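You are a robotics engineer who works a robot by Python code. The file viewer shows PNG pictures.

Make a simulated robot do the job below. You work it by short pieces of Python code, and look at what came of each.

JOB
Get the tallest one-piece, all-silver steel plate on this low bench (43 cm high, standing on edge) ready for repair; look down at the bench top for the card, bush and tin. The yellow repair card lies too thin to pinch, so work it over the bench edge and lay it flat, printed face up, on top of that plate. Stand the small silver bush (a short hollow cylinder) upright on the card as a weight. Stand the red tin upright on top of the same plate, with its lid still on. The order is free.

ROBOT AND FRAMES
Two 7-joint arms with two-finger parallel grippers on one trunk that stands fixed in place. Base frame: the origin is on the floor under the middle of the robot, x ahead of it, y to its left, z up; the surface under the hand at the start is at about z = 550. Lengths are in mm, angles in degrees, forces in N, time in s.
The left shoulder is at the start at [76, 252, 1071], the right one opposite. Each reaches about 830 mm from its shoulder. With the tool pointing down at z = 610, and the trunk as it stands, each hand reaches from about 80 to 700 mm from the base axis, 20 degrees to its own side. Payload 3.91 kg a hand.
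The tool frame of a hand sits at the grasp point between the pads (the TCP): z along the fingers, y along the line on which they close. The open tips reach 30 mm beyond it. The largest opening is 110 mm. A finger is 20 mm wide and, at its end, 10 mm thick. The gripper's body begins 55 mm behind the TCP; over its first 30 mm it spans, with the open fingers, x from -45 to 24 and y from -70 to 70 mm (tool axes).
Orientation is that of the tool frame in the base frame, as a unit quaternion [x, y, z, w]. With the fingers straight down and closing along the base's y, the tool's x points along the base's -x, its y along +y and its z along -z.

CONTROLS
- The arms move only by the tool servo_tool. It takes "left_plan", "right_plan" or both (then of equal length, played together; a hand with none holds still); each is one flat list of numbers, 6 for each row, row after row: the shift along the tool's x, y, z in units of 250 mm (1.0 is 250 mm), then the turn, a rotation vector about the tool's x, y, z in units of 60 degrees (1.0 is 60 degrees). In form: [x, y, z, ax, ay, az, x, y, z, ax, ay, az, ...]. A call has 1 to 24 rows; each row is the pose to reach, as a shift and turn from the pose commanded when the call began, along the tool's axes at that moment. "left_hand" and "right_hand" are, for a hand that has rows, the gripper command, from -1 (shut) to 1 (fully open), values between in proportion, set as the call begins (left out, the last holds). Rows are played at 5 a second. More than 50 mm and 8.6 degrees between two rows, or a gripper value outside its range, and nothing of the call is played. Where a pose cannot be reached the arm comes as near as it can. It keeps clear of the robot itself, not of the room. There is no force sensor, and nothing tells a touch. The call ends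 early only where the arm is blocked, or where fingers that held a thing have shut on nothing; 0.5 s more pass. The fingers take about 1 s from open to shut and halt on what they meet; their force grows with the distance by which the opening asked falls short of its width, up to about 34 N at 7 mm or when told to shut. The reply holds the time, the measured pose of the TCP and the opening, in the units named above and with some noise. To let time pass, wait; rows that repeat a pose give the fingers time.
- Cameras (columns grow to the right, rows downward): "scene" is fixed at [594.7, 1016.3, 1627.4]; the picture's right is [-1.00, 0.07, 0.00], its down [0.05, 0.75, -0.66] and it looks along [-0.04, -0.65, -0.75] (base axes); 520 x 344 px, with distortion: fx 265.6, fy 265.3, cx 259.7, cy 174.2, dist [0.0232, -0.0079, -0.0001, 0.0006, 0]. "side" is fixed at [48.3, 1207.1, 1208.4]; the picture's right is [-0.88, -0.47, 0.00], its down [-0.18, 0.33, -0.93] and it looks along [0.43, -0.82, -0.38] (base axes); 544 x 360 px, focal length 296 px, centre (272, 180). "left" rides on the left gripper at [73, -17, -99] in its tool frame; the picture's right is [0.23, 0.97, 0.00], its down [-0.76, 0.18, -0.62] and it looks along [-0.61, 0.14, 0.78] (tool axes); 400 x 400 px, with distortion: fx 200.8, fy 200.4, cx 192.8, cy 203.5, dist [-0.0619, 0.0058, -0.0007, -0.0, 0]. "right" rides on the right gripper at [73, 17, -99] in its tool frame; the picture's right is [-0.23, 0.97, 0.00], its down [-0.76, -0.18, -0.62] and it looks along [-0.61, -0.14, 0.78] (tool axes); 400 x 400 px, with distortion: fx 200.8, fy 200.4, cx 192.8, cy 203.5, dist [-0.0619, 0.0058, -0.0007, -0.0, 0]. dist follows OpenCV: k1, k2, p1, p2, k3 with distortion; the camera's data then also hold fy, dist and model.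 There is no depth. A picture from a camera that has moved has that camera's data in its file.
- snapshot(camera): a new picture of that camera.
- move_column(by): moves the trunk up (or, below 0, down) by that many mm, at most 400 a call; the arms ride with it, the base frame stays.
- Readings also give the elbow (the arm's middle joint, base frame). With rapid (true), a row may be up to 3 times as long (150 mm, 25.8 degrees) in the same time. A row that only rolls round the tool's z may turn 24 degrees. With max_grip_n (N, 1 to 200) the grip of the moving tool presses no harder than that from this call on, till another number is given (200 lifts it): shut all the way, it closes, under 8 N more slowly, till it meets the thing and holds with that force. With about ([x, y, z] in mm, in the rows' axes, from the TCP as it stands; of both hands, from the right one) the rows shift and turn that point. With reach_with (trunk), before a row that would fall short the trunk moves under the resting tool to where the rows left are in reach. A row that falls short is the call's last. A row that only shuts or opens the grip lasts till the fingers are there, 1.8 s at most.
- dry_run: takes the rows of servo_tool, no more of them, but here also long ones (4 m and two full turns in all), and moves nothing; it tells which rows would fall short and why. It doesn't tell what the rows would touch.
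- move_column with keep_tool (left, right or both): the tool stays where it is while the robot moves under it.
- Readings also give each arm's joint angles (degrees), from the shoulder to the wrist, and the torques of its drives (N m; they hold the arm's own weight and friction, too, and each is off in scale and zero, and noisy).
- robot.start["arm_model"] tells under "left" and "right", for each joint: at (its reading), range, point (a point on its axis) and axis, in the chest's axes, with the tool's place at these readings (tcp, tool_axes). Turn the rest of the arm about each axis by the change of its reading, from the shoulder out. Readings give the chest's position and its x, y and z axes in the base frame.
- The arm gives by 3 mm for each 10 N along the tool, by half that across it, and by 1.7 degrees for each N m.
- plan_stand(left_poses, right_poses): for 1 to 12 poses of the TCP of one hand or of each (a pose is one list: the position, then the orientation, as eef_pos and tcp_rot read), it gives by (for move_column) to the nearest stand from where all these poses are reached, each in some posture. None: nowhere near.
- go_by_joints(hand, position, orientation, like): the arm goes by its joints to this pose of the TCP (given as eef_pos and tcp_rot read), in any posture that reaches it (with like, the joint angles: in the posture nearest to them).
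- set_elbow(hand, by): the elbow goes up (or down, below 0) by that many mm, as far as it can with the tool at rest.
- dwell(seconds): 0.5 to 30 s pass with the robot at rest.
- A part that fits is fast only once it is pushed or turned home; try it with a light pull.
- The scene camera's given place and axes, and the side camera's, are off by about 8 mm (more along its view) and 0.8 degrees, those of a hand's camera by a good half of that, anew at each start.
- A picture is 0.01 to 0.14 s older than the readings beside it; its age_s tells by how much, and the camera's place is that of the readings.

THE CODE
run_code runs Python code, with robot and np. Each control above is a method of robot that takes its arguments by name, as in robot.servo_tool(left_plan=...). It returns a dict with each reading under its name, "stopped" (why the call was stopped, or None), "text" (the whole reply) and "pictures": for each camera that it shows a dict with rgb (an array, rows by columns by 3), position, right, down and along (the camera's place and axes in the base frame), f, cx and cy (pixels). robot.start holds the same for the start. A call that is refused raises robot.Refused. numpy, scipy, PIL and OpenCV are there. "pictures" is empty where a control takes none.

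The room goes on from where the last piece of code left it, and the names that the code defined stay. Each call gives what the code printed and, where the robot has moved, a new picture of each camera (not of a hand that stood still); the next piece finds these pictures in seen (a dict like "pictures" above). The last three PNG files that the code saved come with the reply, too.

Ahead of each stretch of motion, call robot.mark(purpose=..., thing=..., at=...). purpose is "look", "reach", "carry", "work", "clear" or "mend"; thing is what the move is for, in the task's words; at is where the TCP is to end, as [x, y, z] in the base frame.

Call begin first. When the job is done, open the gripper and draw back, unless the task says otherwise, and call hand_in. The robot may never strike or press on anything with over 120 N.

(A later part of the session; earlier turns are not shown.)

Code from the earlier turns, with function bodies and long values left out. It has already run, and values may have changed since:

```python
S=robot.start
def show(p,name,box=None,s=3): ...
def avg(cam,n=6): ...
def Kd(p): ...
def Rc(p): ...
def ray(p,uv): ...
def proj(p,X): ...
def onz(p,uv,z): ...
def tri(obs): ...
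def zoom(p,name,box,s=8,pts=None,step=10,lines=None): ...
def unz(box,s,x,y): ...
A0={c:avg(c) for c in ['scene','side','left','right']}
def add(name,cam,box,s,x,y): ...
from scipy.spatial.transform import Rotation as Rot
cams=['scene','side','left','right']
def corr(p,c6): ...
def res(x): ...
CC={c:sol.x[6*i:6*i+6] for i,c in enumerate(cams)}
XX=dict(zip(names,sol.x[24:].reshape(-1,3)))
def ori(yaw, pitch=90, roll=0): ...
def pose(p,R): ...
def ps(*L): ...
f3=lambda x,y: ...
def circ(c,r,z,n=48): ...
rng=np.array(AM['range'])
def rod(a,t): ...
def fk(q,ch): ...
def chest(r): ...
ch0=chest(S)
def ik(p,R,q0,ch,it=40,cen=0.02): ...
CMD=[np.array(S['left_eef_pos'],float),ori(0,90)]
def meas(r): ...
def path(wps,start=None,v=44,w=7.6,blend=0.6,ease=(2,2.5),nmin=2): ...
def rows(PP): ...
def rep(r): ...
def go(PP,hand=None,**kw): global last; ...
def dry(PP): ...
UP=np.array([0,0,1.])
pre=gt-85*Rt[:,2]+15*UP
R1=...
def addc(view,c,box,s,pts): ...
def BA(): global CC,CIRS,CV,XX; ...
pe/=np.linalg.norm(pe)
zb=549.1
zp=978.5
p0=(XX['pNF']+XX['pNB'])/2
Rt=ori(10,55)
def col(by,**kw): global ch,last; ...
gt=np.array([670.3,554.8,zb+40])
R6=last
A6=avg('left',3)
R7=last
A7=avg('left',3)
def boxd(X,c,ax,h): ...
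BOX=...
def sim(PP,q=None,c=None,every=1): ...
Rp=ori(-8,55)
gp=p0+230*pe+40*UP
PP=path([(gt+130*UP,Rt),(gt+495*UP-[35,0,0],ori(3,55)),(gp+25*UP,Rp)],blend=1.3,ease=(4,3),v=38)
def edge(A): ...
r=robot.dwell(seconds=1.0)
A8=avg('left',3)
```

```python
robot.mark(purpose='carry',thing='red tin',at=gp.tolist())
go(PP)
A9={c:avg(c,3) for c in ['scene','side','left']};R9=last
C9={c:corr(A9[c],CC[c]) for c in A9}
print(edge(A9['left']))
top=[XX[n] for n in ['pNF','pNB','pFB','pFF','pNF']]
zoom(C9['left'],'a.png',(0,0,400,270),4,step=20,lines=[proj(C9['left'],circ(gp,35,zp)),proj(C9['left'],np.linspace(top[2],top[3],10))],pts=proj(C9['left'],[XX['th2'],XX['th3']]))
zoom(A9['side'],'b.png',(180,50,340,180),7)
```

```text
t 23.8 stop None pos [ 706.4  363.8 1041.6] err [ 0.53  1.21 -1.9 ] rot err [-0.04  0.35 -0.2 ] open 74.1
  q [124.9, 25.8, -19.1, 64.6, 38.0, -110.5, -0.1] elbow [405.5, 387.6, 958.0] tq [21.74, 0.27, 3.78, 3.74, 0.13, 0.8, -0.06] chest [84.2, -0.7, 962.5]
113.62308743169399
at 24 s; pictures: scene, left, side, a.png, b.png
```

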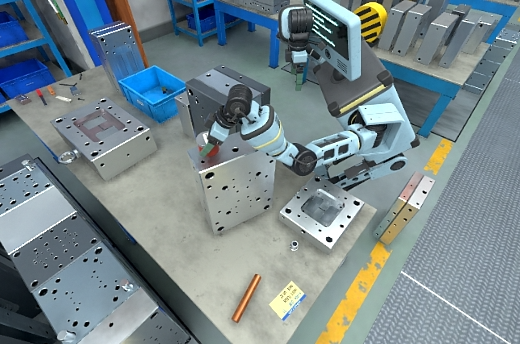

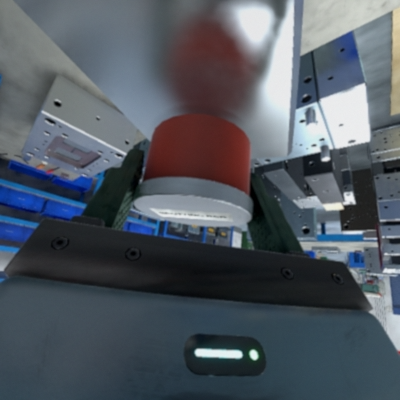

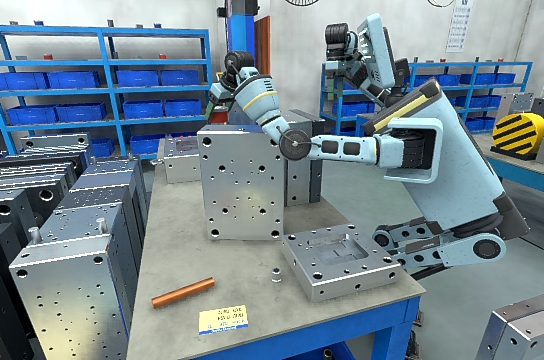

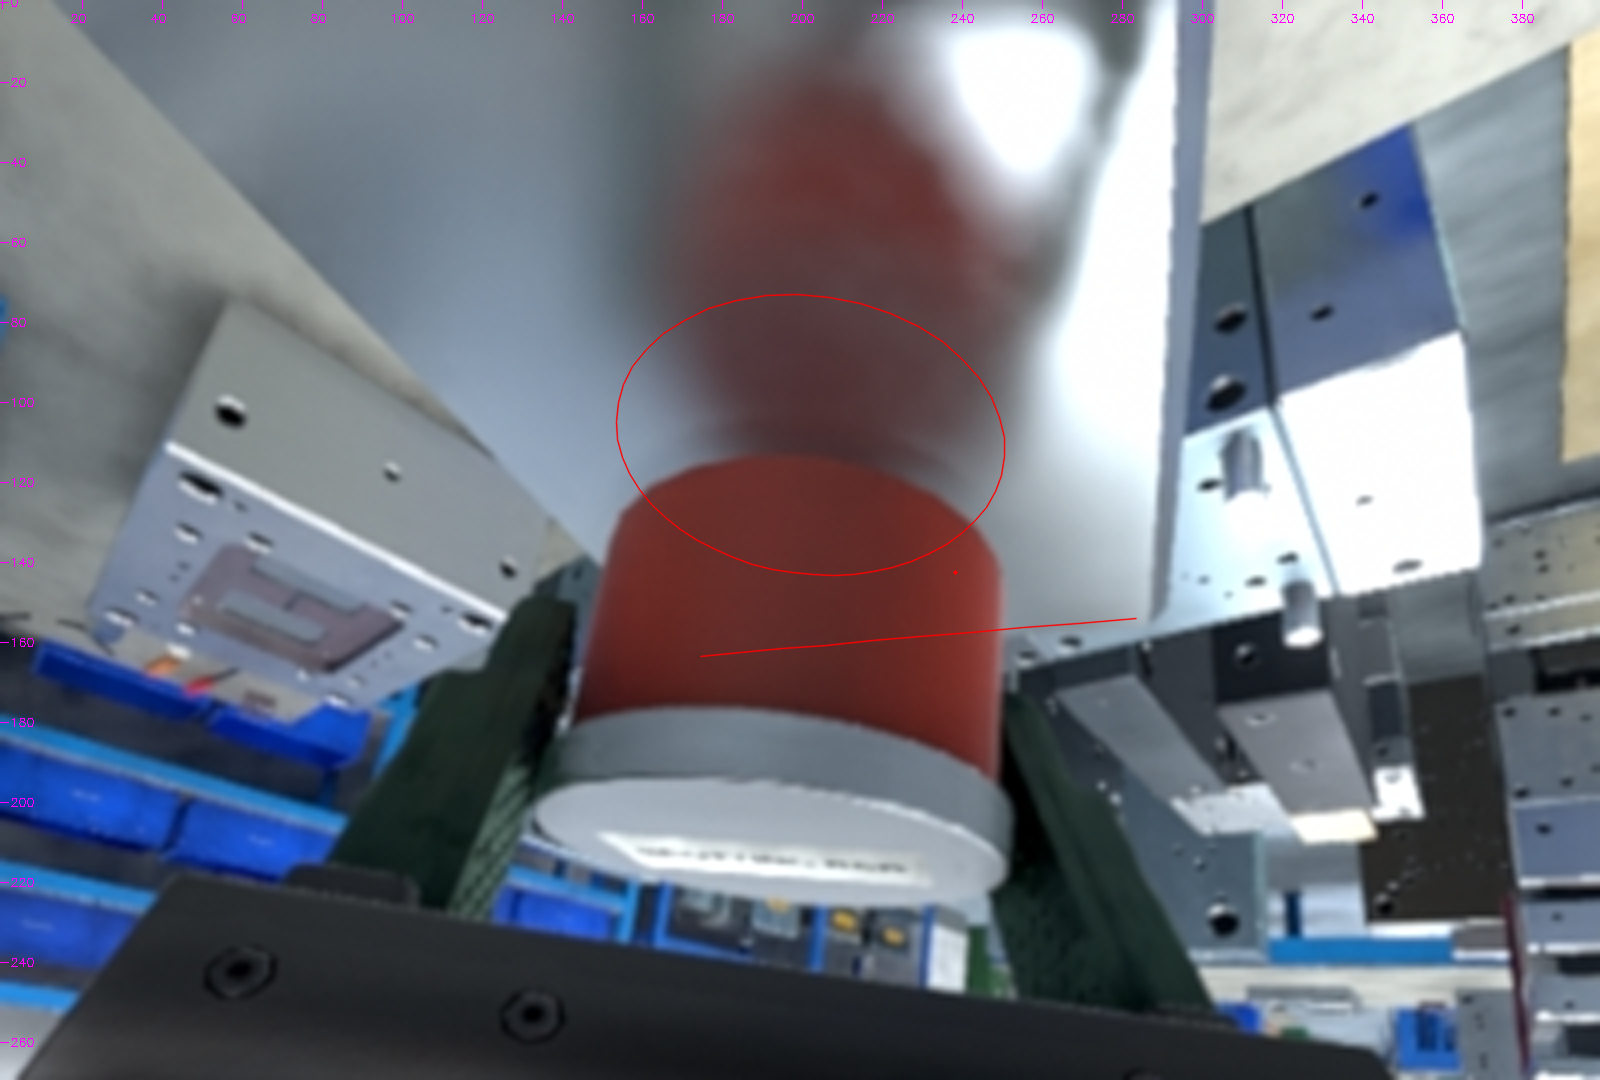

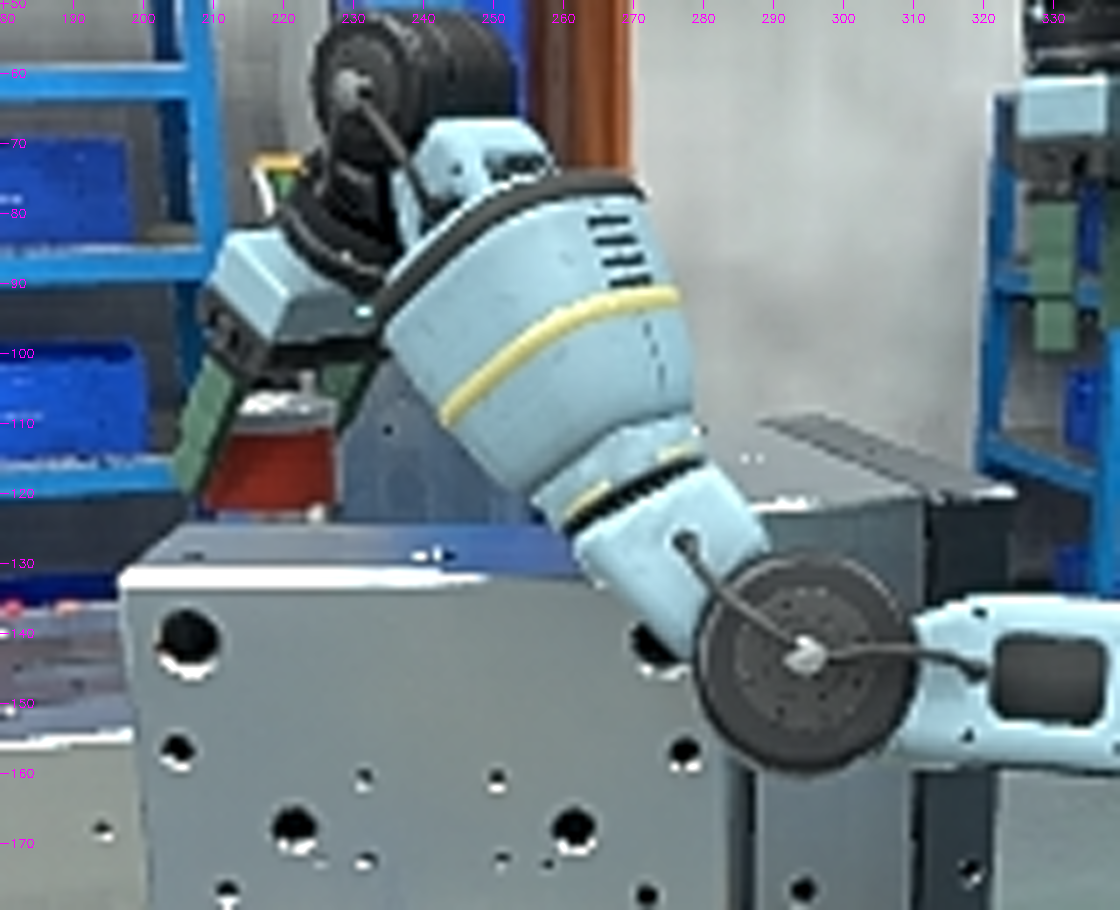

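```python
gp2=gp.copy();gp2[2]=1017.3
PP=path([(gp2,Rp)],v=12,ease=(0,3));sim(PP)
P,Q,pt,ax=fk(np.array(last['left_joint angles']),ch);print(P,pt[3],pt[5],ax[3],ax[5])
u=np.linspace(0,1,11);print(boxd(pt[3]+u[:,None]*(pt[5]-pt[3]),*BOX['plate']),boxd(pt[4]+u[:,None]*(pt[5]-pt[4]),*BOX['plate']))
zoom(A9['scene'],'a.png',(180,75,340,200),8)
zoom(avg('right',2),'b.png',(200,0,400,250),5)
```

```text
[ 706.  363. 1033.] [ 123.   27.  -19.   67.   39. -110.    1.] 0.0 [402. 392. 950.] {'plate': (22, 82), 'flat': (271, 461), 'bench': (341, 511)}
[ 706.  363. 1025.] [ 122.   28.  -20.   68.   40. -109.    2.] 0.0 [401. 396. 944.] {'plate': (21, 74), 'flat': (265, 453), 'bench': (335, 504)}
[ 706.  363. 1020.] [ 121.   28.  -21.   69.   41. -109.    3.] 0.0 [399. 399. 941.] {'plate': (20, 69), 'flat': (261, 448), 'bench': (331, 498)}
[ 706.  363. 1017.] [ 121.   29.  -22.   69.   42. -108.    3.] 0.0 [398. 402. 939.] {'plate': (21, 66), 'flat': (260, 446), 'bench': (330, 496)}
[ 707.05  363.38 1041.86] [404.47 387.21 959.78] [ 600.19  378.38 1198.26] [ 0.39 -0.85 -0.35] [-0.14 -0.99  0.  ]
[ 95.49  82.67  77.97  82.35  93.76 110.03 129.34 150.54 172.91 196.07
 219.76] [ 80.69  87.5   97.35 109.41 123.04 137.77 153.28 169.37 185.87 202.7
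 219.76]
at 24 s; pictures: a.png, b.png
```

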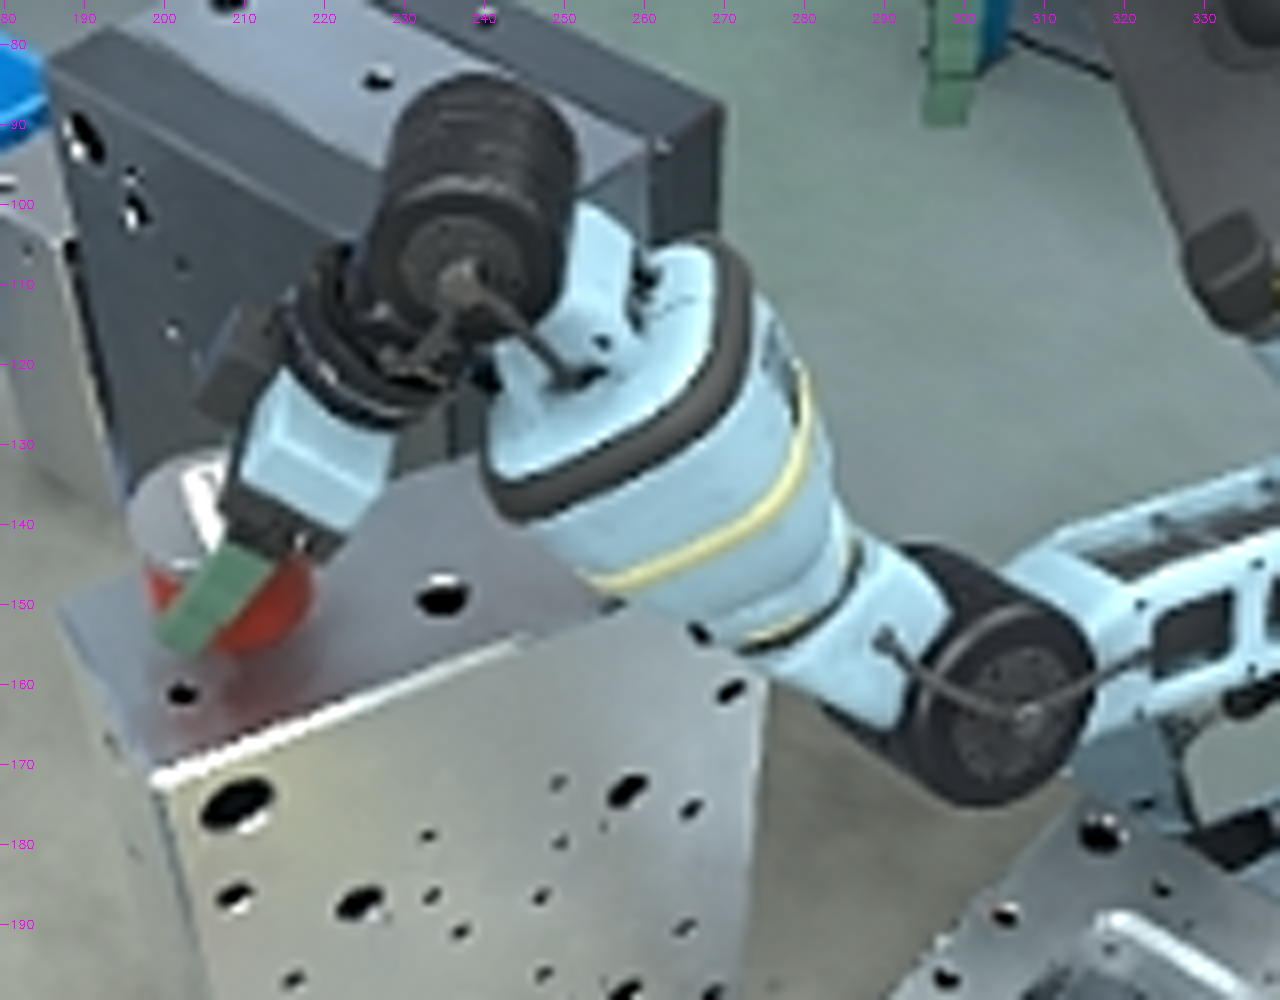

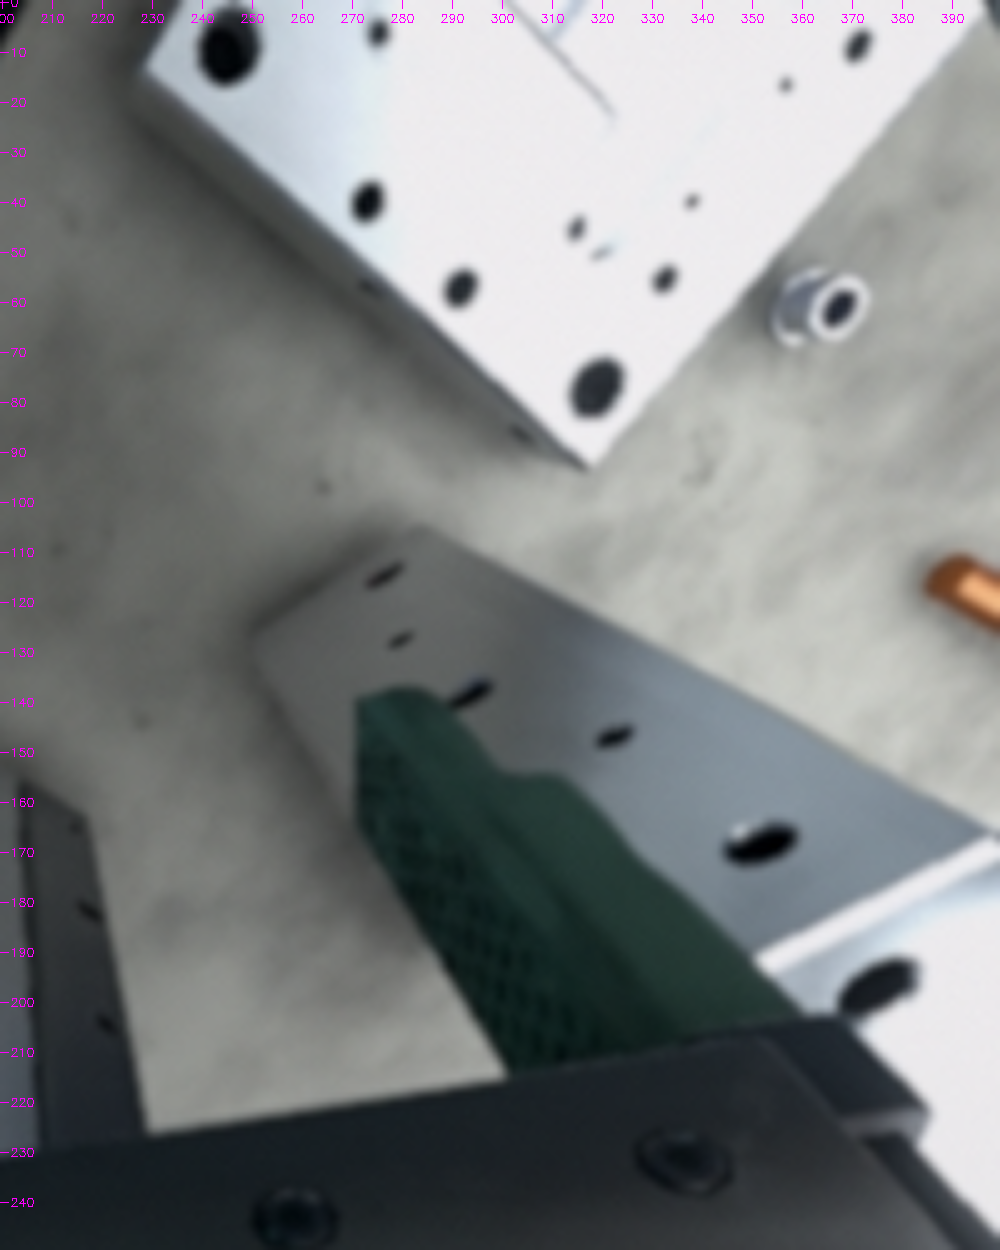

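```python
Rp=ori(-15,55)
PP=[(gp2+19*UP,ori(-12,55)),(gp2+10*UP,Rp),(gp2+4*UP,Rp),(gp2+1.5*UP,Rp),(gp2,Rp)]
robot.mark(purpose='carry',thing='red tin',at=gp2.tolist())
go(PP)
A10={c:avg(c,3) for c in ['side','left']};R10=last
print(edge(A10['left']))
def camtool(A,r):
    p,R=meas(r);return R.T@(A['position']-p)
print(camtool(A10['left'],R10),camtool(A9['left'],R9),camtool(A6,R6),camtool(A7,R7))
zoom(A10['left'],'a.png',(0,0,400,270),4,step=20)
zoom(A10['side'],'b.png',(180,50,340,180),7)
```

```text
t 25.0 stop None pos [ 706.7  363.5 1018.6] err [0.83 0.91 1.3 ] rot err [ 0.04 -0.01 -0.06] open 74.1
  q [120.8, 27.1, -17.0, 66.9, 41.9, -109.2, -5.7] elbow [399.7, 400.2, 939.6] tq [17.75, 0.51, 2.73, 2.84, 0.01, 0.42, -0.11] chest [83.8, -0.8, 962.6]
103.486612654321
[ 75.09 -15.72 -97.51] [ 73.94 -16.73 -98.99] [ 74.42 -15.11 -97.8 ] [ 72.94 -18.12 -96.74]
at 25 s; pictures: scene, left, side, a.png, b.png
```

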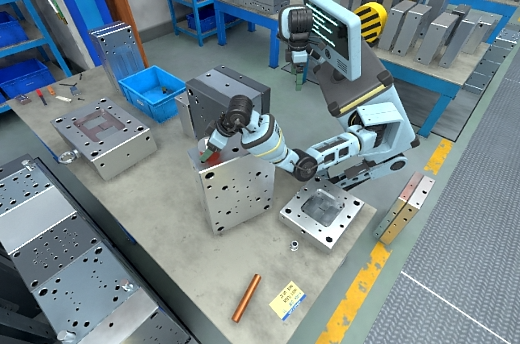

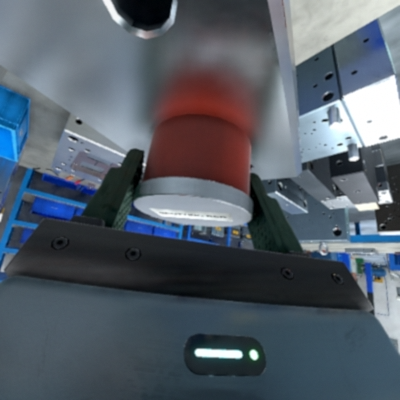

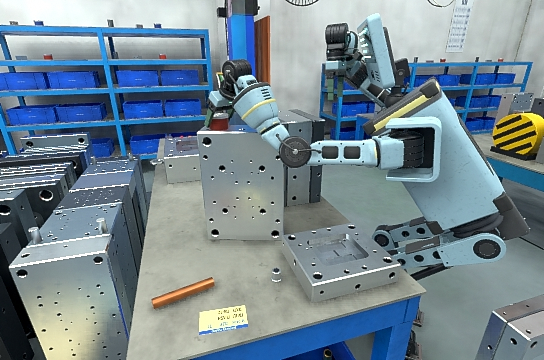

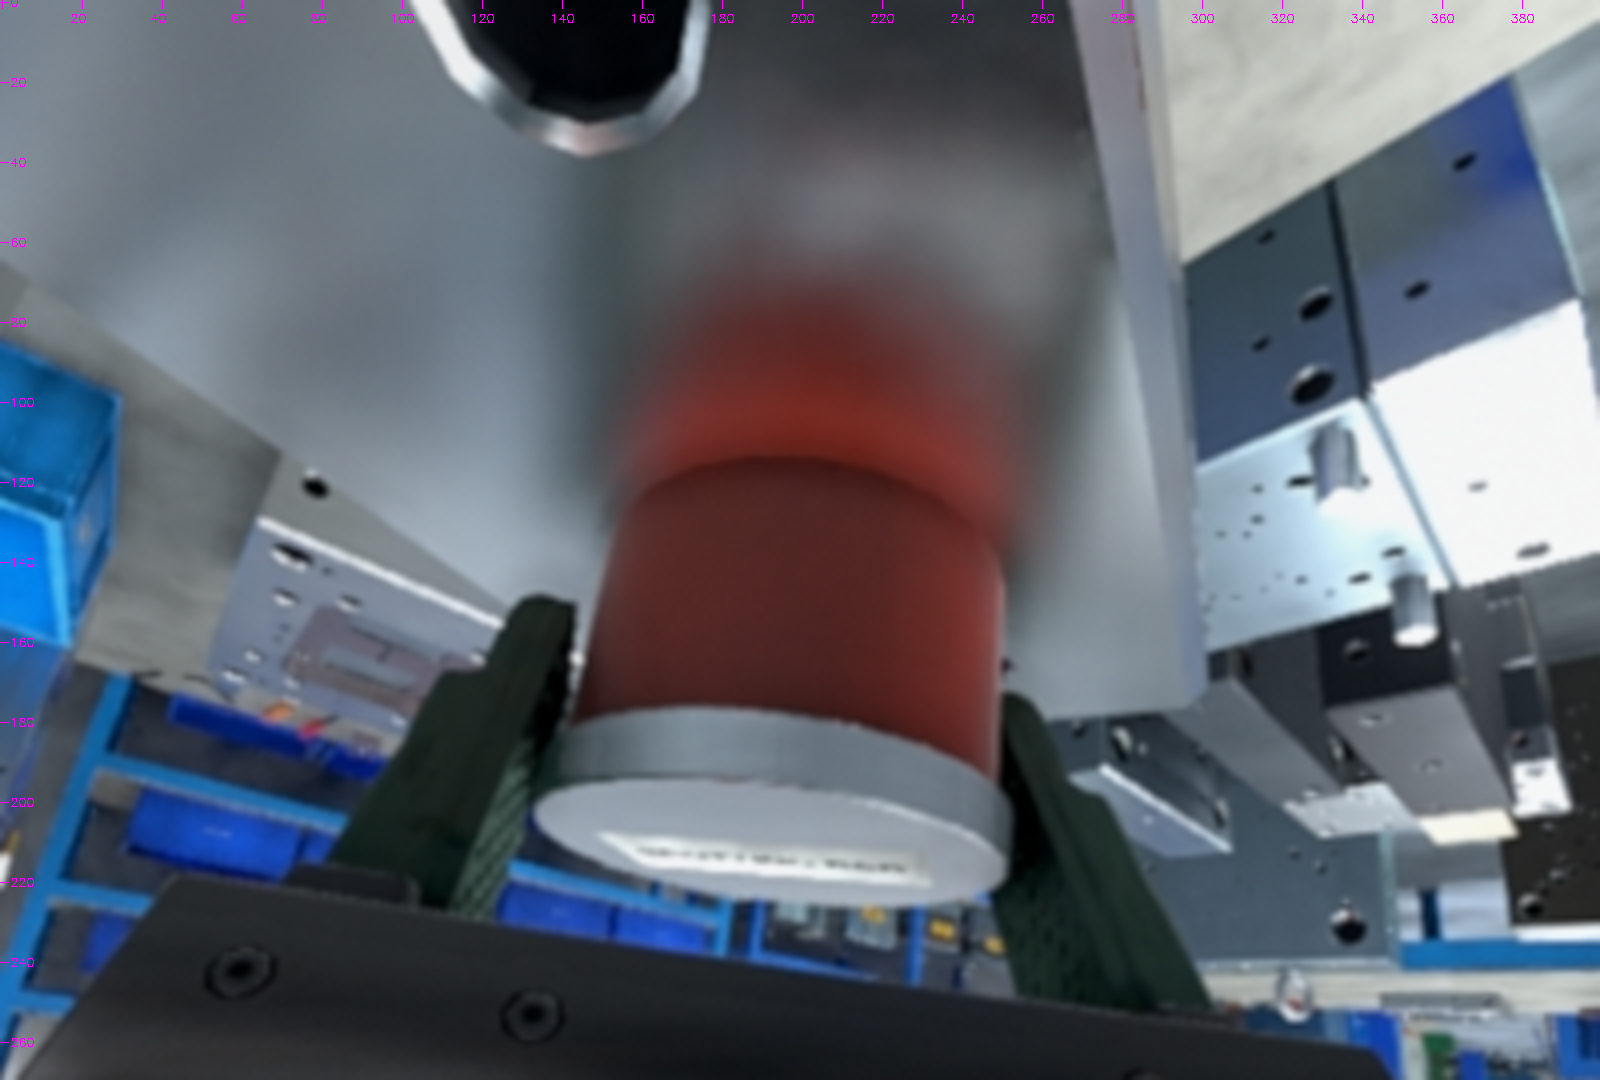

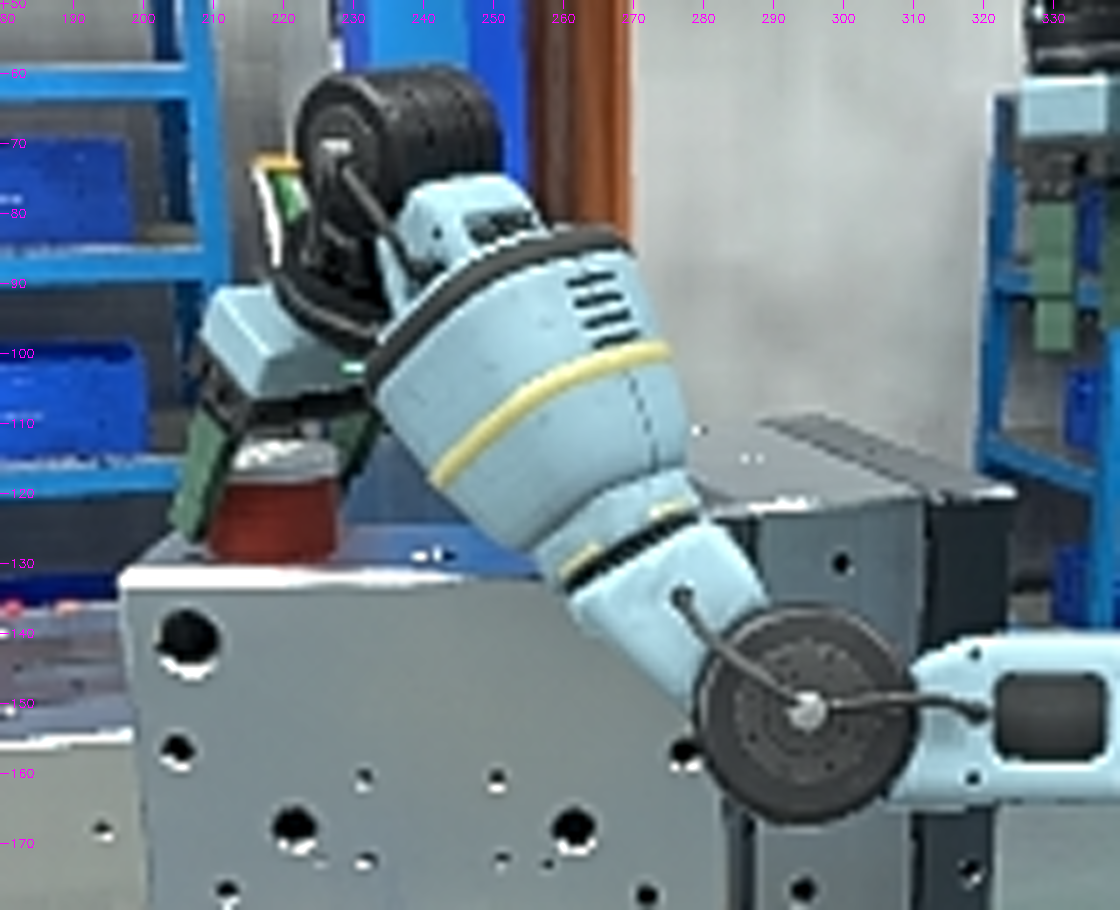

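```python
zb=549.3;zp=980.0;p0[2]=zp
C0={c:corr(A0[c],CC[c]) for c in cams}
e=[onz(C0['scene'],unz((220,195),8,*q),zb) for q in [(1259,118),(1060,418),(800,790),(530,1185)]]
e+= [onz(C0['left'],unz((200,70),10,*q),zb) for q in [(750,0),(880,400),(1000,780)]]
e+= [onz(C0['side'],unz((140,250),8,*q),zb) for q in [(300,872),(850,724),(1355,584)]]
e=np.array(e);m=e.mean(0);bd=np.array([1,1,0])/2**.5;nb=np.array([-1,1,0])/2**.5;print(m,(e-m)@nb)
cc=np.mean([XX[n] for n in ['cA','cB','cC','cD']],0);cu=XX['cC']-XX['cB']+XX['cD']-XX['cA'];cu[2]=0;cu/=np.linalg.norm(cu);cw=np.array([-cu[1],cu[0],0])
print(cc,(cc-m)@nb,(cc-m)@bd,np.degrees(np.arctan2(cu[1],cu[0])))
Rd=ori(-8,55,-90);tipo=np.array([0,7,30.]);print(Rd)
D=(-10-(cc-m)@nb)*nb-135*bd
d0=cc-12*nb-Rd@tipo;d1=d0+D
Rg=ori(-8,0,-90);g=XX['cB']+D+0*Rg[:,2];print(d0,d1,g,(g-m)@nb)
P1=path([(gp2+[-25,5,55],Rp),(gp2+[-60,120,65],ori(-12,55,-10)),([520,640,900],ori(-8,55,-45)),(d0+25*UP,Rd)],blend=0.8)
P2=path([(d0,Rd),(d1,Rd),(d1+[-50,15,35],ori(-8,35,-90)),(g-50*Rg[:,2],Rg),(g,Rg)],start=P1[-1],blend=0.2)
print(len(P1),len(P2));q=sim(P1+P2)
dry(P1);dry(P1[1::2]+P2[::-2][::-1])
```

```text
[312.99 708.27 549.3 ] [-0.07  2.35 -0.73 -2.   -2.8  -2.71 -1.68  2.09  3.04  2.5 ]
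[454.67 735.26 549.56] -81.09929928135048 119.26513321616582 39.017660110807164
[[-0.14 -0.81  0.57]
 [-0.99  0.11 -0.08]
 [-0.   -0.57 -0.82]]
[451.79 728.37 578.15] [306.06 683.19 578.15] [234.66 679.04 549.71] 34.71633534222429
20 15
[ 700.  365. 1030.] [ 122.   28.  -18.   67.   43. -110.   -5.] 0.0 [399. 398. 946.] {'plate': (29, 79), 'flat': (267, 455), 'bench': (337, 508)}
[ 687.  374. 1053.] [ 125.   29.  -19.   67.   45. -113.   -4.] 0.0 [396. 404. 962.] {'plate': (42, 103), 'flat': (283, 474), 'bench': (353, 532)}
[ 670.  405. 1073.] [ 128.   32.  -18.   65.   46. -115.   -3.] 0.0 [386. 420. 977.] {'plate': (67, 128), 'flat': (297, 491), 'bench': (367, 551)}
[ 657.  445. 1077.] [ 129.   36.  -18.   64.   47. -115.   -3.] 0.0 [374. 439. 981.] {'plate': (91, 134), 'flat': (302, 496), 'bench': (372, 554)}
[ 641.  483. 1069.] [ 128.   40.  -17.   64.   49. -115.   -0.] 0.0 [359. 460. 975.] {'plate': (117, 136), 'flat': (295, 492), 'bench': (365, 544)}
[ 622.  512. 1047.] [ 122.   45.  -14.   69.   51. -115.    4.] 0.0 [340. 483. 953.] {'plate': (144, 132), 'flat': (273, 473), 'bench': (343, 517)}
[ 602.  537. 1019.] [ 115.   50.  -11.   74.   55. -114.   10.] 0.0 [318. 503. 927.] {'plate': (163, 131), 'flat': (248, 447), 'bench': (318, 487)}
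[583. 561. 991.] [ 107.   55.   -6.   78.   58. -112.   15.] 0.0 [291. 521. 906.] {'plate': (184, 140), 'flat': (226, 421), 'bench': (296, 455)}
[563. 586. 963.] [  97.   59.   -1.   80.   62. -109.   19.] 0.0 [261. 537. 888.] {'plate': (206, 157), 'flat': (208, 396), 'bench': (278, 425)}
[544. 610. 934.] [  87.   63.    5.   82.   66. -105.   23.] 0.0 [230. 549. 874.] {'plate': (229, 181), 'flat': (194, 371), 'bench': (264, 394)}
[526. 632. 903.] [  74.   65.   13.   83.   68. -101.   26.] 0.0 [201. 557. 860.] {'plate': (252, 206), 'flat': (182, 345), 'bench': (250, 361)}
[513. 649. 867.] [ 63.  65.  21.  83.  69. -97.  29.] 0.0 [179. 557. 842.] {'plate': (268, 227), 'flat': (167, 315), 'bench': (232, 323)}
[504. 661. 828.] [ 55.  62.  28.  83.  67. -95.  31.] 0.0 [165. 552. 820.] {'plate': (279, 243), 'flat': (147, 283), 'bench': (211, 283)}
[494. 673. 789.] [ 49.  59.  32.  82.  66. -92.  33.] 0.0 [154. 545. 801.] {'plate': (288, 259), 'flat': (129, 253), 'bench': (191, 242)}
[485. 685. 749.] [ 45.  56.  34.  80.  65. -89.  34.] 0.0 [144. 538. 784.] {'plate': (296, 274), 'flat': (114, 224), 'bench': (175, 202)}
[476. 697. 710.] [ 43.  54.  36.  76.  64. -85.  35.] 0.0 [138. 530. 770.] {'plate': (304, 285), 'flat': (101, 198), 'bench': (161, 163)}
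[467. 708. 671.] [ 42.  52.  36.  72.  64. -82.  36.] 0.0 [134. 523. 759.] {'plate': (310, 296), 'flat': (90, 176), 'bench': (150, 124)}
[460. 718. 637.] [ 41.  50.  36.  67.  63. -79.  36.] 0.0 [134. 518. 752.] {'plate': (315, 307), 'flat': (82, 162), 'bench': (143, 91)}
[454. 725. 614.] [ 42.  50.  36.  63.  64. -76.  36.] 0.0 [136. 516. 749.] {'plate': (318, 314), 'flat': (78, 151), 'bench': (140, 69)}
[452. 728. 603.] [ 42.  49.  35.  61.  64. -75.  35.] 0.0 [137. 515. 748.] {'plate': (319, 318), 'flat': (77, 147), 'bench': (134, 59)}
[451. 728. 589.] [ 42.  49.  34.  59.  64. -74.  34.] 0.0 [138. 513. 746.] {'plate': (318, 318), 'flat': (71, 139), 'bench': (124, 45)}
[431. 722. 578.] [ 37.  47.  38.  63.  65. -73.  34.] 0.0 [117. 507. 736.] {'plate': (326, 321), 'flat': (63, 117), 'bench': (113, 34)}
[391. 710. 578.] [ 27.  44.  44.  72.  67. -74.  36.] 0.0 [ 75. 497. 725.] {'plate': (344, 327), 'flat': (68, 88), 'bench': (111, 34)}
[352. 697. 578.] [ 19.  40.  50.  80.  69. -76.  36.] 0.0 [ 37. 484. 719.] {'plate': (361, 334), 'flat': (77, 61), 'bench': (113, 39)}
[312. 685. 579.] [ 12.  36.  55.  86.  71. -76.  35.] 0.0 [  1. 468. 715.] {'plate': (380, 344), 'flat': (84, 51), 'bench': (113, 52)}
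[289. 688. 590.] [ 10.  33.  61.  86.  77. -76.  29.] 0.0 [-15. 455. 711.] {'plate': (404, 368), 'flat': (83, 72), 'bench': (110, 68)}
[271. 694. 603.] [  9.  31.  66.  84.  84. -77.  23.] 0.0 [-23. 446. 708.] {'plate': (424, 393), 'flat': (80, 94), 'bench': (106, 83)}
[253. 698. 610.] [  9.  29.  70.  82.  91. -78.  17.] 0.0 [-27. 437. 703.] {'plate': (439, 415), 'flat': (75, 111), 'bench': (101, 93)}
[239. 695. 598.] [ 11.  27.  72.  77.  97. -80.   8.] 0.0 [-24. 425. 693.] {'plate': (445, 432), 'flat': (61, 116), 'bench': (88, 92)}
[224. 693. 585.] [ 13.  25.  74.  70. 102. -82.   0.] 0.0 [-18. 418. 686.] {'plate': (438, 448), 'flat': (50, 122), 'bench': (79, 94)}
[210. 690. 572.] [ 15.  25.  76.  62. 107. -87.  -8.] 0.0 [-10. 418. 682.] {'plate': (430, 464), 'flat': (42, 133), 'bench': (74, 91)}
[195. 688. 559.] [ 17.  26.  78.  52. 112. -92. -16.] 0.0 [ -0. 425. 682.] {'plate': (422, 479), 'flat': (40, 146), 'bench': (70, 92)}
[199. 684. 550.] [ 19.  28.  78.  44. 114. -95. -20.] 0.0 [ 14. 432. 682.] {'plate': (410, 477), 'flat': (36, 144), 'bench': (61, 85)}
[223. 681. 550.] [ 21.  26.  76.  47. 113. -93. -19.] 0.0 [ 23. 426. 676.] {'plate': (400, 457), 'flat': (24, 125), 'bench': (49, 67)}
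[235. 679. 550.] [ 22.  26.  76.  49. 113. -92. -18.] 0.0 [ 27. 423. 673.] {'plate': (395, 447), 'flat': (18, 115), 'bench': (43, 57)}
every row is in reach
every row is in reach
at 25 s; pictures: scene, side
```

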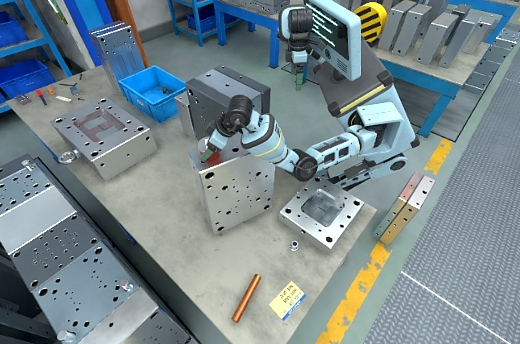

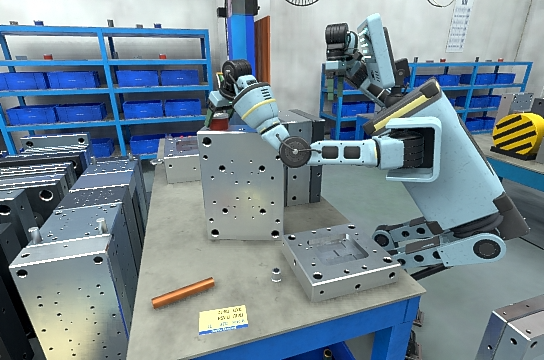

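```python
PW=1;CEN=0.02
def ik(p,R,q0,ch,it=40,cen=None):
    cen=cen or CEN
    q=np.array(q0,float);mid=rng.mean(1);hw=(rng[:,1]-rng[:,0])/2
    for k in range(it):
        P,Q,pt,ax=fk(q,ch)
        e=np.r_[(p-P)/300,Rot.from_matrix(R@Q.T).as_rotvec()]
        J=np.r_[np.cross(ax,P-pt).T/300,ax.T]
        Ji=J.T@np.linalg.inv(J@J.T+1e-3*np.eye(6))
        x=(q-mid)/hw;g=-(np.sign(x)*np.abs(x)**PW+0.5*x**41)*cen*(k<it-6)
        dq=Ji@e+(np.eye(7)-Ji@J)@g
        dq*=min(1,0.3/(np.abs(dq).max()+1e-9))
        q=np.clip(q+np.degrees(dq),rng[:,0],rng[:,1])
    P,Q,pt,ax=fk(q,ch)
    return q,np.linalg.norm(p-P),np.degrees(Rot.from_matrix(R@Q.T).magnitude()),pt
Pa=path([([385,560,960],ori(-8,72)),(pre,ori(-15,40))],start=(np.array(S['left_eef_pos']),ori(0,90)),blend=2)
Pb=path([(gt+130*UP,Rt),(gt+495*UP-[35,0,0],ori(3,55)),(gp+25*UP,ori(-8,55))],start=(gt,Rt),blend=1.3,ease=(4,3),v=38)
for PW in (1,2,3):
  for CEN in (0.001,0.005,0.02):
    o=[]
    for Px,r0,r1,c in((Pa,S,R1,ch0),(Pb,R7,R9,ch)):
        q=np.array(r0['left_joint angles'])
        for p,R in Px:q=ik(p,R,q,c,15)[0]
        o.append((q-r1['left_joint angles']).round())
    print(PW,CEN,*o)
def chat(c): return (np.array([59-0.2*c,-.5,1081+0.95*c]),Rot.from_euler('y',31.7-0.054*c,degrees=True).as_matrix())
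PW,CEN=1,0.01
for c in(-125,-175,-225):
  for dt in(0,-50,-100):
    for yw in(-8,5):
        D=(-10-(cc-m)@nb)*nb+dt*bd;Rg=ori(yw,0,-90);g=XX['cB']+D;q=np.array([42,49,35,61,64,-75,35.])
        for p,R in path([(d0+D,Rd),(g-40*Rg[:,2],Rg),(g,Rg)],start=(d0,Rd),blend=.2): q,e1,e2,pt=ik(p,R,q,chat(c),15)
        u=np.linspace(0,1,12);X=pt[3]+u[:,None]*(pt[5]-pt[3]);rad=np.interp(u,[0,.25,.6,.75,1],[60,55,72,72,55])
        print(c,dt,yw,q.round(),round(e1),pt[3].round(),[int((boxd(X,*BOX[k])-rad).min()) for k in('flat','bench')])
```

```text
1 0.001 [ 6. -6.  7.  0. -9. -8. -2.] [ 0.  1. -1.  1.  2.  0.  1.]
1 0.005 [ 4. -4.  5.  0. -7. -6. -1.] [ 0.  2. -3.  1.  3.  1.  2.]
1 0.02 [ 0. -1.  0.  0. -1. -1.  0.] [ 1.  3. -5.  1.  5.  2.  3.]
2 0.001 [ 6. -6.  7.  0. -9. -8. -2.] [ 0.  1. -2.  1.  2.  1.  1.]
2 0.005 [ 4. -5.  5.  0. -7. -6. -1.] [ 1.  3. -5.  1.  5.  2.  3.]
2 0.02 [ 1. -1.  1.  0. -1. -1.  0.] [  4.   7. -14.   1.  14.   6.   6.]
3 0.001 [ 6. -6.  7.  0. -9. -8. -2.] [ 0.  1. -2.  1.  2.  1.  1.]
3 0.005 [ 5. -5.  6.  0. -7. -7. -1.] [ 1.  3. -5.  1.  6.  2.  3.]
3 0.02 [ 1. -1.  1.  0. -2. -2.  0.] [  4.   8. -16.   1.  16.   7.   7.]
-125 0 -8 [ 40.  53.  55.   4. 121. -92. -34.] 41 [122. 531. 768.] [90, 79]
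-125 0 5 [ 43.  49.  77.   6. 102. -82. -35.] 4 [123. 521. 753.] [69, 52]
-125 -50 -8 [ 38.  51.  67.   2. 109. -95. -37.] 10 [111. 528. 763.] [90, 75]
-125 -50 5 [ 33.  30.  78.  43. 106. -79. -19.] 0 [ 80. 442. 676.] [6, 25]
-125 -100 -8 [ 28.  32.  76.  38. 109. -93. -21.] 0 [ 57. 455. 688.] [31, 49]
-125 -100 5 [ 27.  21.  78.  56. 109. -78. -15.] 0 [ 43. 398. 655.] [-13, 15]
-175 0 -8 [ 45.  56.  65.   2. 108. -94. -32.] 12 [132. 544. 742.] [77, 70]
-175 0 5 [ 39.  35.  79.  43. 101. -78. -13.] 0 [107. 467. 646.] [-18, 12]
-175 -50 -8 [ 34.  37.  78.  39. 104. -92. -15.] 0 [ 84. 477. 656.] [6, 34]
-175 -50 5 [ 33.  26.  80.  58. 104. -78.  -7.] 0 [ 73. 423. 617.] [-34, -3]
-175 -100 -8 [ 27.  28.  79.  55. 109. -91.  -9.] 0 [ 46. 433. 628.] [-7, 14]
-175 -100 5 [ 27.  18.  81.  69. 108. -78.  -5.] 0 [ 39. 385. 603.] [-37, -13]
-225 0 -8 [ 42.  45.  79.  35. 100. -92. -11.] 0 [116. 506. 637.] [-3, 21]
-225 0 5 [ 40.  32.  81.  57.  99. -77.  -2.] 0 [104. 454. 588.] [-34, -24]
-225 -50 -8 [ 34.  34.  81.  54. 104. -91.  -3.] 0 [ 79. 462. 597.] [-11, -14]
-225 -50 5 [ 34.  24.  83.  69. 102. -78.   2.] 0 [ 73. 416. 566.] [-39, -42]
-225 -100 -8 [ 28.  26.  83.  66. 108. -91.   0.] 0 [ 46. 424. 576.] [-14, -32]
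-225 -100 5 [ 29.  17.  85.  79. 106. -78.   5.] 0 [ 42. 380. 554.] [-43, -54]
at 25 s; pictures: none, as the robot has not moved
```

```python
PW,CEN=1,0.02
for c in(-125,-160,-200):
  for dt in(-80,-110,-135):
    for yw in(-14,-20,-26):
        D=(-10-(cc-m)@nb)*nb+dt*bd;Rg=ori(yw,0,-90);g=XX['cB']+D;q=np.array([42,49,35,61,64,-75,35.]);em=0;q4=99
        for p,R in path([(d0+D,Rd),(g-40*bd+10*nb,Rg),(g,Rg)],start=(d0,Rd),blend=.2): q,e1,e2,pt=ik(p,R,q,chat(c),15);em=max(em,e1);q4=min(q4,q[3])
        u=np.linspace(0,1,12);X=pt[3]+u[:,None]*(pt[5]-pt[3]);rad=np.interp(u,[0,.25,.6,.75,1],[60,55,72,72,55])
        print(c,dt,yw,q.round(),round(em),round(q4),pt[3].round(),[int((boxd(X,*BOX[k])-rad).min()) for k in('flat','bench')])
f=[onz(C0['scene'],f3(*q),0) for q in [(1120,705),(1163,737)]];print(f)
print(tri([(C0['scene'],f3(1195,592)),(C0['side'],f3(1478,935))]))
```

```text
-125 -80 -14 [  35.   49.   68.    6.  107. -101.  -36.] 8 6 [ 98. 522. 754.] [91, 81]
-125 -80 -20 [  29.   45.   63.   19.  116. -102.  -29.] 25 2 [ 77. 507. 735.] [82, 84]
-125 -80 -26 [  34.   54.   56.    2.  114. -111.  -37.] 42 2 [104. 535. 773.] [110, 103]
-125 -110 -14 [ 27.  38.  72.  29. 111. -99. -26.] 0 29 [ 60. 477. 706.] [53, 65]
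-125 -110 -20 [  29.   44.   68.   18.  110. -105.  -31.] 7 11 [ 74. 502. 730.] [77, 79]
-125 -110 -26 [  26.   45.   60.   19.  117. -108.  -30.] 24 2 [ 69. 507. 737.] [86, 91]
-125 -135 -14 [ 22.  32.  72.  40. 114. -97. -22.] 0 40 [ 34. 450. 689.] [40, 59]
-125 -135 -20 [  25.   39.   69.   27.  112. -104.  -28.] 0 27 [ 53. 481. 712.] [62, 73]
-125 -135 -26 [  31.   50.   62.    6.  109. -112.  -39.] 8 6 [ 87. 522. 754.] [97, 92]
-160 -80 -14 [ 30.  39.  74.  34. 109. -98. -20.] 0 34 [ 71. 484. 679.] [31, 53]
-160 -80 -20 [  35.   50.   69.   13.  105. -106.  -30.] 2 13 [ 98. 524. 723.] [70, 76]
-160 -80 -26 [  36.   55.   59.    4.  111. -111.  -34.] 21 4 [108. 539. 746.] [90, 91]
-160 -110 -14 [ 25.  33.  74.  45. 113. -96. -16.] 0 45 [ 43. 455. 659.] [20, 44]
-160 -110 -20 [  27.   39.   72.   35.  111. -103.  -20.] 0 35 [ 57. 482. 679.] [38, 60]
-160 -110 -26 [  33.   51.   66.   11.  107. -112.  -32.] 1 11 [ 93. 526. 726.] [75, 82]
-160 -135 -14 [ 21.  28.  74.  52. 116. -95. -14.] 0 52 [ 21. 434. 650.] [16, 37]
-160 -135 -20 [  22.   33.   72.   44.  115. -102.  -17.] 0 44 [ 33. 458. 664.] [30, 52]
-160 -135 -26 [  24.   39.   69.   34.  113. -109.  -22.] 0 34 [ 50. 484. 683.] [46, 67]
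-200 -80 -14 [ 29.  35.  77.  48. 111. -96. -10.] 0 48 [ 59. 467. 628.] [7, 18]
-200 -80 -20 [  30.   41.   75.   38.  110. -103.  -14.] 0 38 [ 72. 492. 649.] [20, 38]
-200 -80 -26 [  34.   50.   70.   21.  107. -110.  -22.] 0 21 [ 95. 524. 685.] [44, 66]
-200 -110 -14 [ 24.  30.  77.  56. 114. -95.  -7.] 0 56 [ 34. 443. 616.] [7, 7]
-200 -110 -20 [  25.   35.   75.   49.  114. -101.  -10.] 0 49 [ 43. 465. 631.] [17, 23]
-200 -110 -26 [  26.   40.   73.   39.  113. -108.  -15.] 0 39 [ 57. 489. 649.] [28, 42]
-200 -135 -14 [ 21.  26.  77.  62. 116. -95.  -6.] 0 62 [ 14. 424. 609.] [8, 1]
-200 -135 -20 [  21.   31.   76.   56.  117. -101.   -9.] 0 56 [ 22. 446. 622.] [17, 15]
-200 -135 -26 [  22.   35.   74.   48.  116. -107.  -12.] 0 48 [ 33. 467. 636.] [26, 30]
[array([-253.23,  224.07,    0.  ]), array([-319.85,  305.33,    0.  ])]
(array([-246.69,  219.28,  431.77]), [0.4, 0.4])
at 25 s; pictures: none, as the robot has not moved
```

```python
cl=gp2+[-42,14,68]
robot.mark(purpose='clear',thing='red tin',at=cl.tolist())
go([tuple(CMD),tuple(CMD)]+path([(cl,ori(-15,47))],v=30,ease=(2,1)),108)
A11=avg('left',3);R11=last
zoom(A11,'a.png',(0,0,400,270),4,step=20)
Rd=ori(-12,55,-90);d0=cc-12*nb-Rd@tipo
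P1=path([(cl+[-25,110,5],ori(-13,48,-10)),([520,640,900],ori(-12,52,-45)),(d0+22*UP,Rd)],blend=1.0)
r=robot.dry_run(left_plan=rows(P1));print(r['text'],len(P1));sim(P1,every=3)
```

```text
t 27.3 stop None pos [ 665.2  378.3 1083.9] err [ 1.33  1.71 -1.4 ] rot err [0.05 0.16 0.19] open 108.0
  q [125.7, 36.8, -23.7, 75.7, 55.7, -107.1, 2.2] elbow [374.8, 441.4, 964.6] tq [18.07, -0.5, 4.42, 2.11, -0.06, 0.81, -0.04] chest [83.8, -0.8, 963.0]
every row is in reach 19
[ 661.  390. 1086.] [ 126.   38.  -23.   75.   56. -108.    2.] 0.0 [370. 447. 966.] {'plate': (89, 123), 'flat': (286, 484), 'bench': (356, 547)}
[ 629.  493. 1070.] [ 123.   47.  -18.   72.   58. -109.    4.] 0.0 [334. 489. 957.] {'plate': (148, 140), 'flat': (278, 479), 'bench': (348, 535)}
[575. 569. 988.] [ 101.   60.   -5.   80.   66. -105.   15.] 0.0 [264. 537. 899.] {'plate': (203, 151), 'flat': (220, 410), 'bench': (290, 446)}
[524. 635. 896.] [ 67.  68.  16.  83.  75. -95.  23.] 0.0 [181. 563. 862.] {'plate': (265, 214), 'flat': (187, 335), 'bench': (252, 349)}
[493. 675. 783.] [ 46.  61.  32.  80.  71. -89.  29.] 0.0 [145. 549. 805.] {'plate': (297, 264), 'flat': (136, 246), 'bench': (196, 234)}
[467. 709. 667.] [ 41.  54.  34.  69.  69. -80.  31.] 0.0 [131. 530. 769.] {'plate': (317, 303), 'flat': (101, 174), 'bench': (159, 119)}
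[452. 729. 600.] [ 42.  52.  32.  57.  69. -75.  31.] 0.0 [138. 523. 760.] {'plate': (325, 324), 'flat': (86, 146), 'bench': (135, 56)}
at 27 s; pictures: scene, left, side, a.png
```

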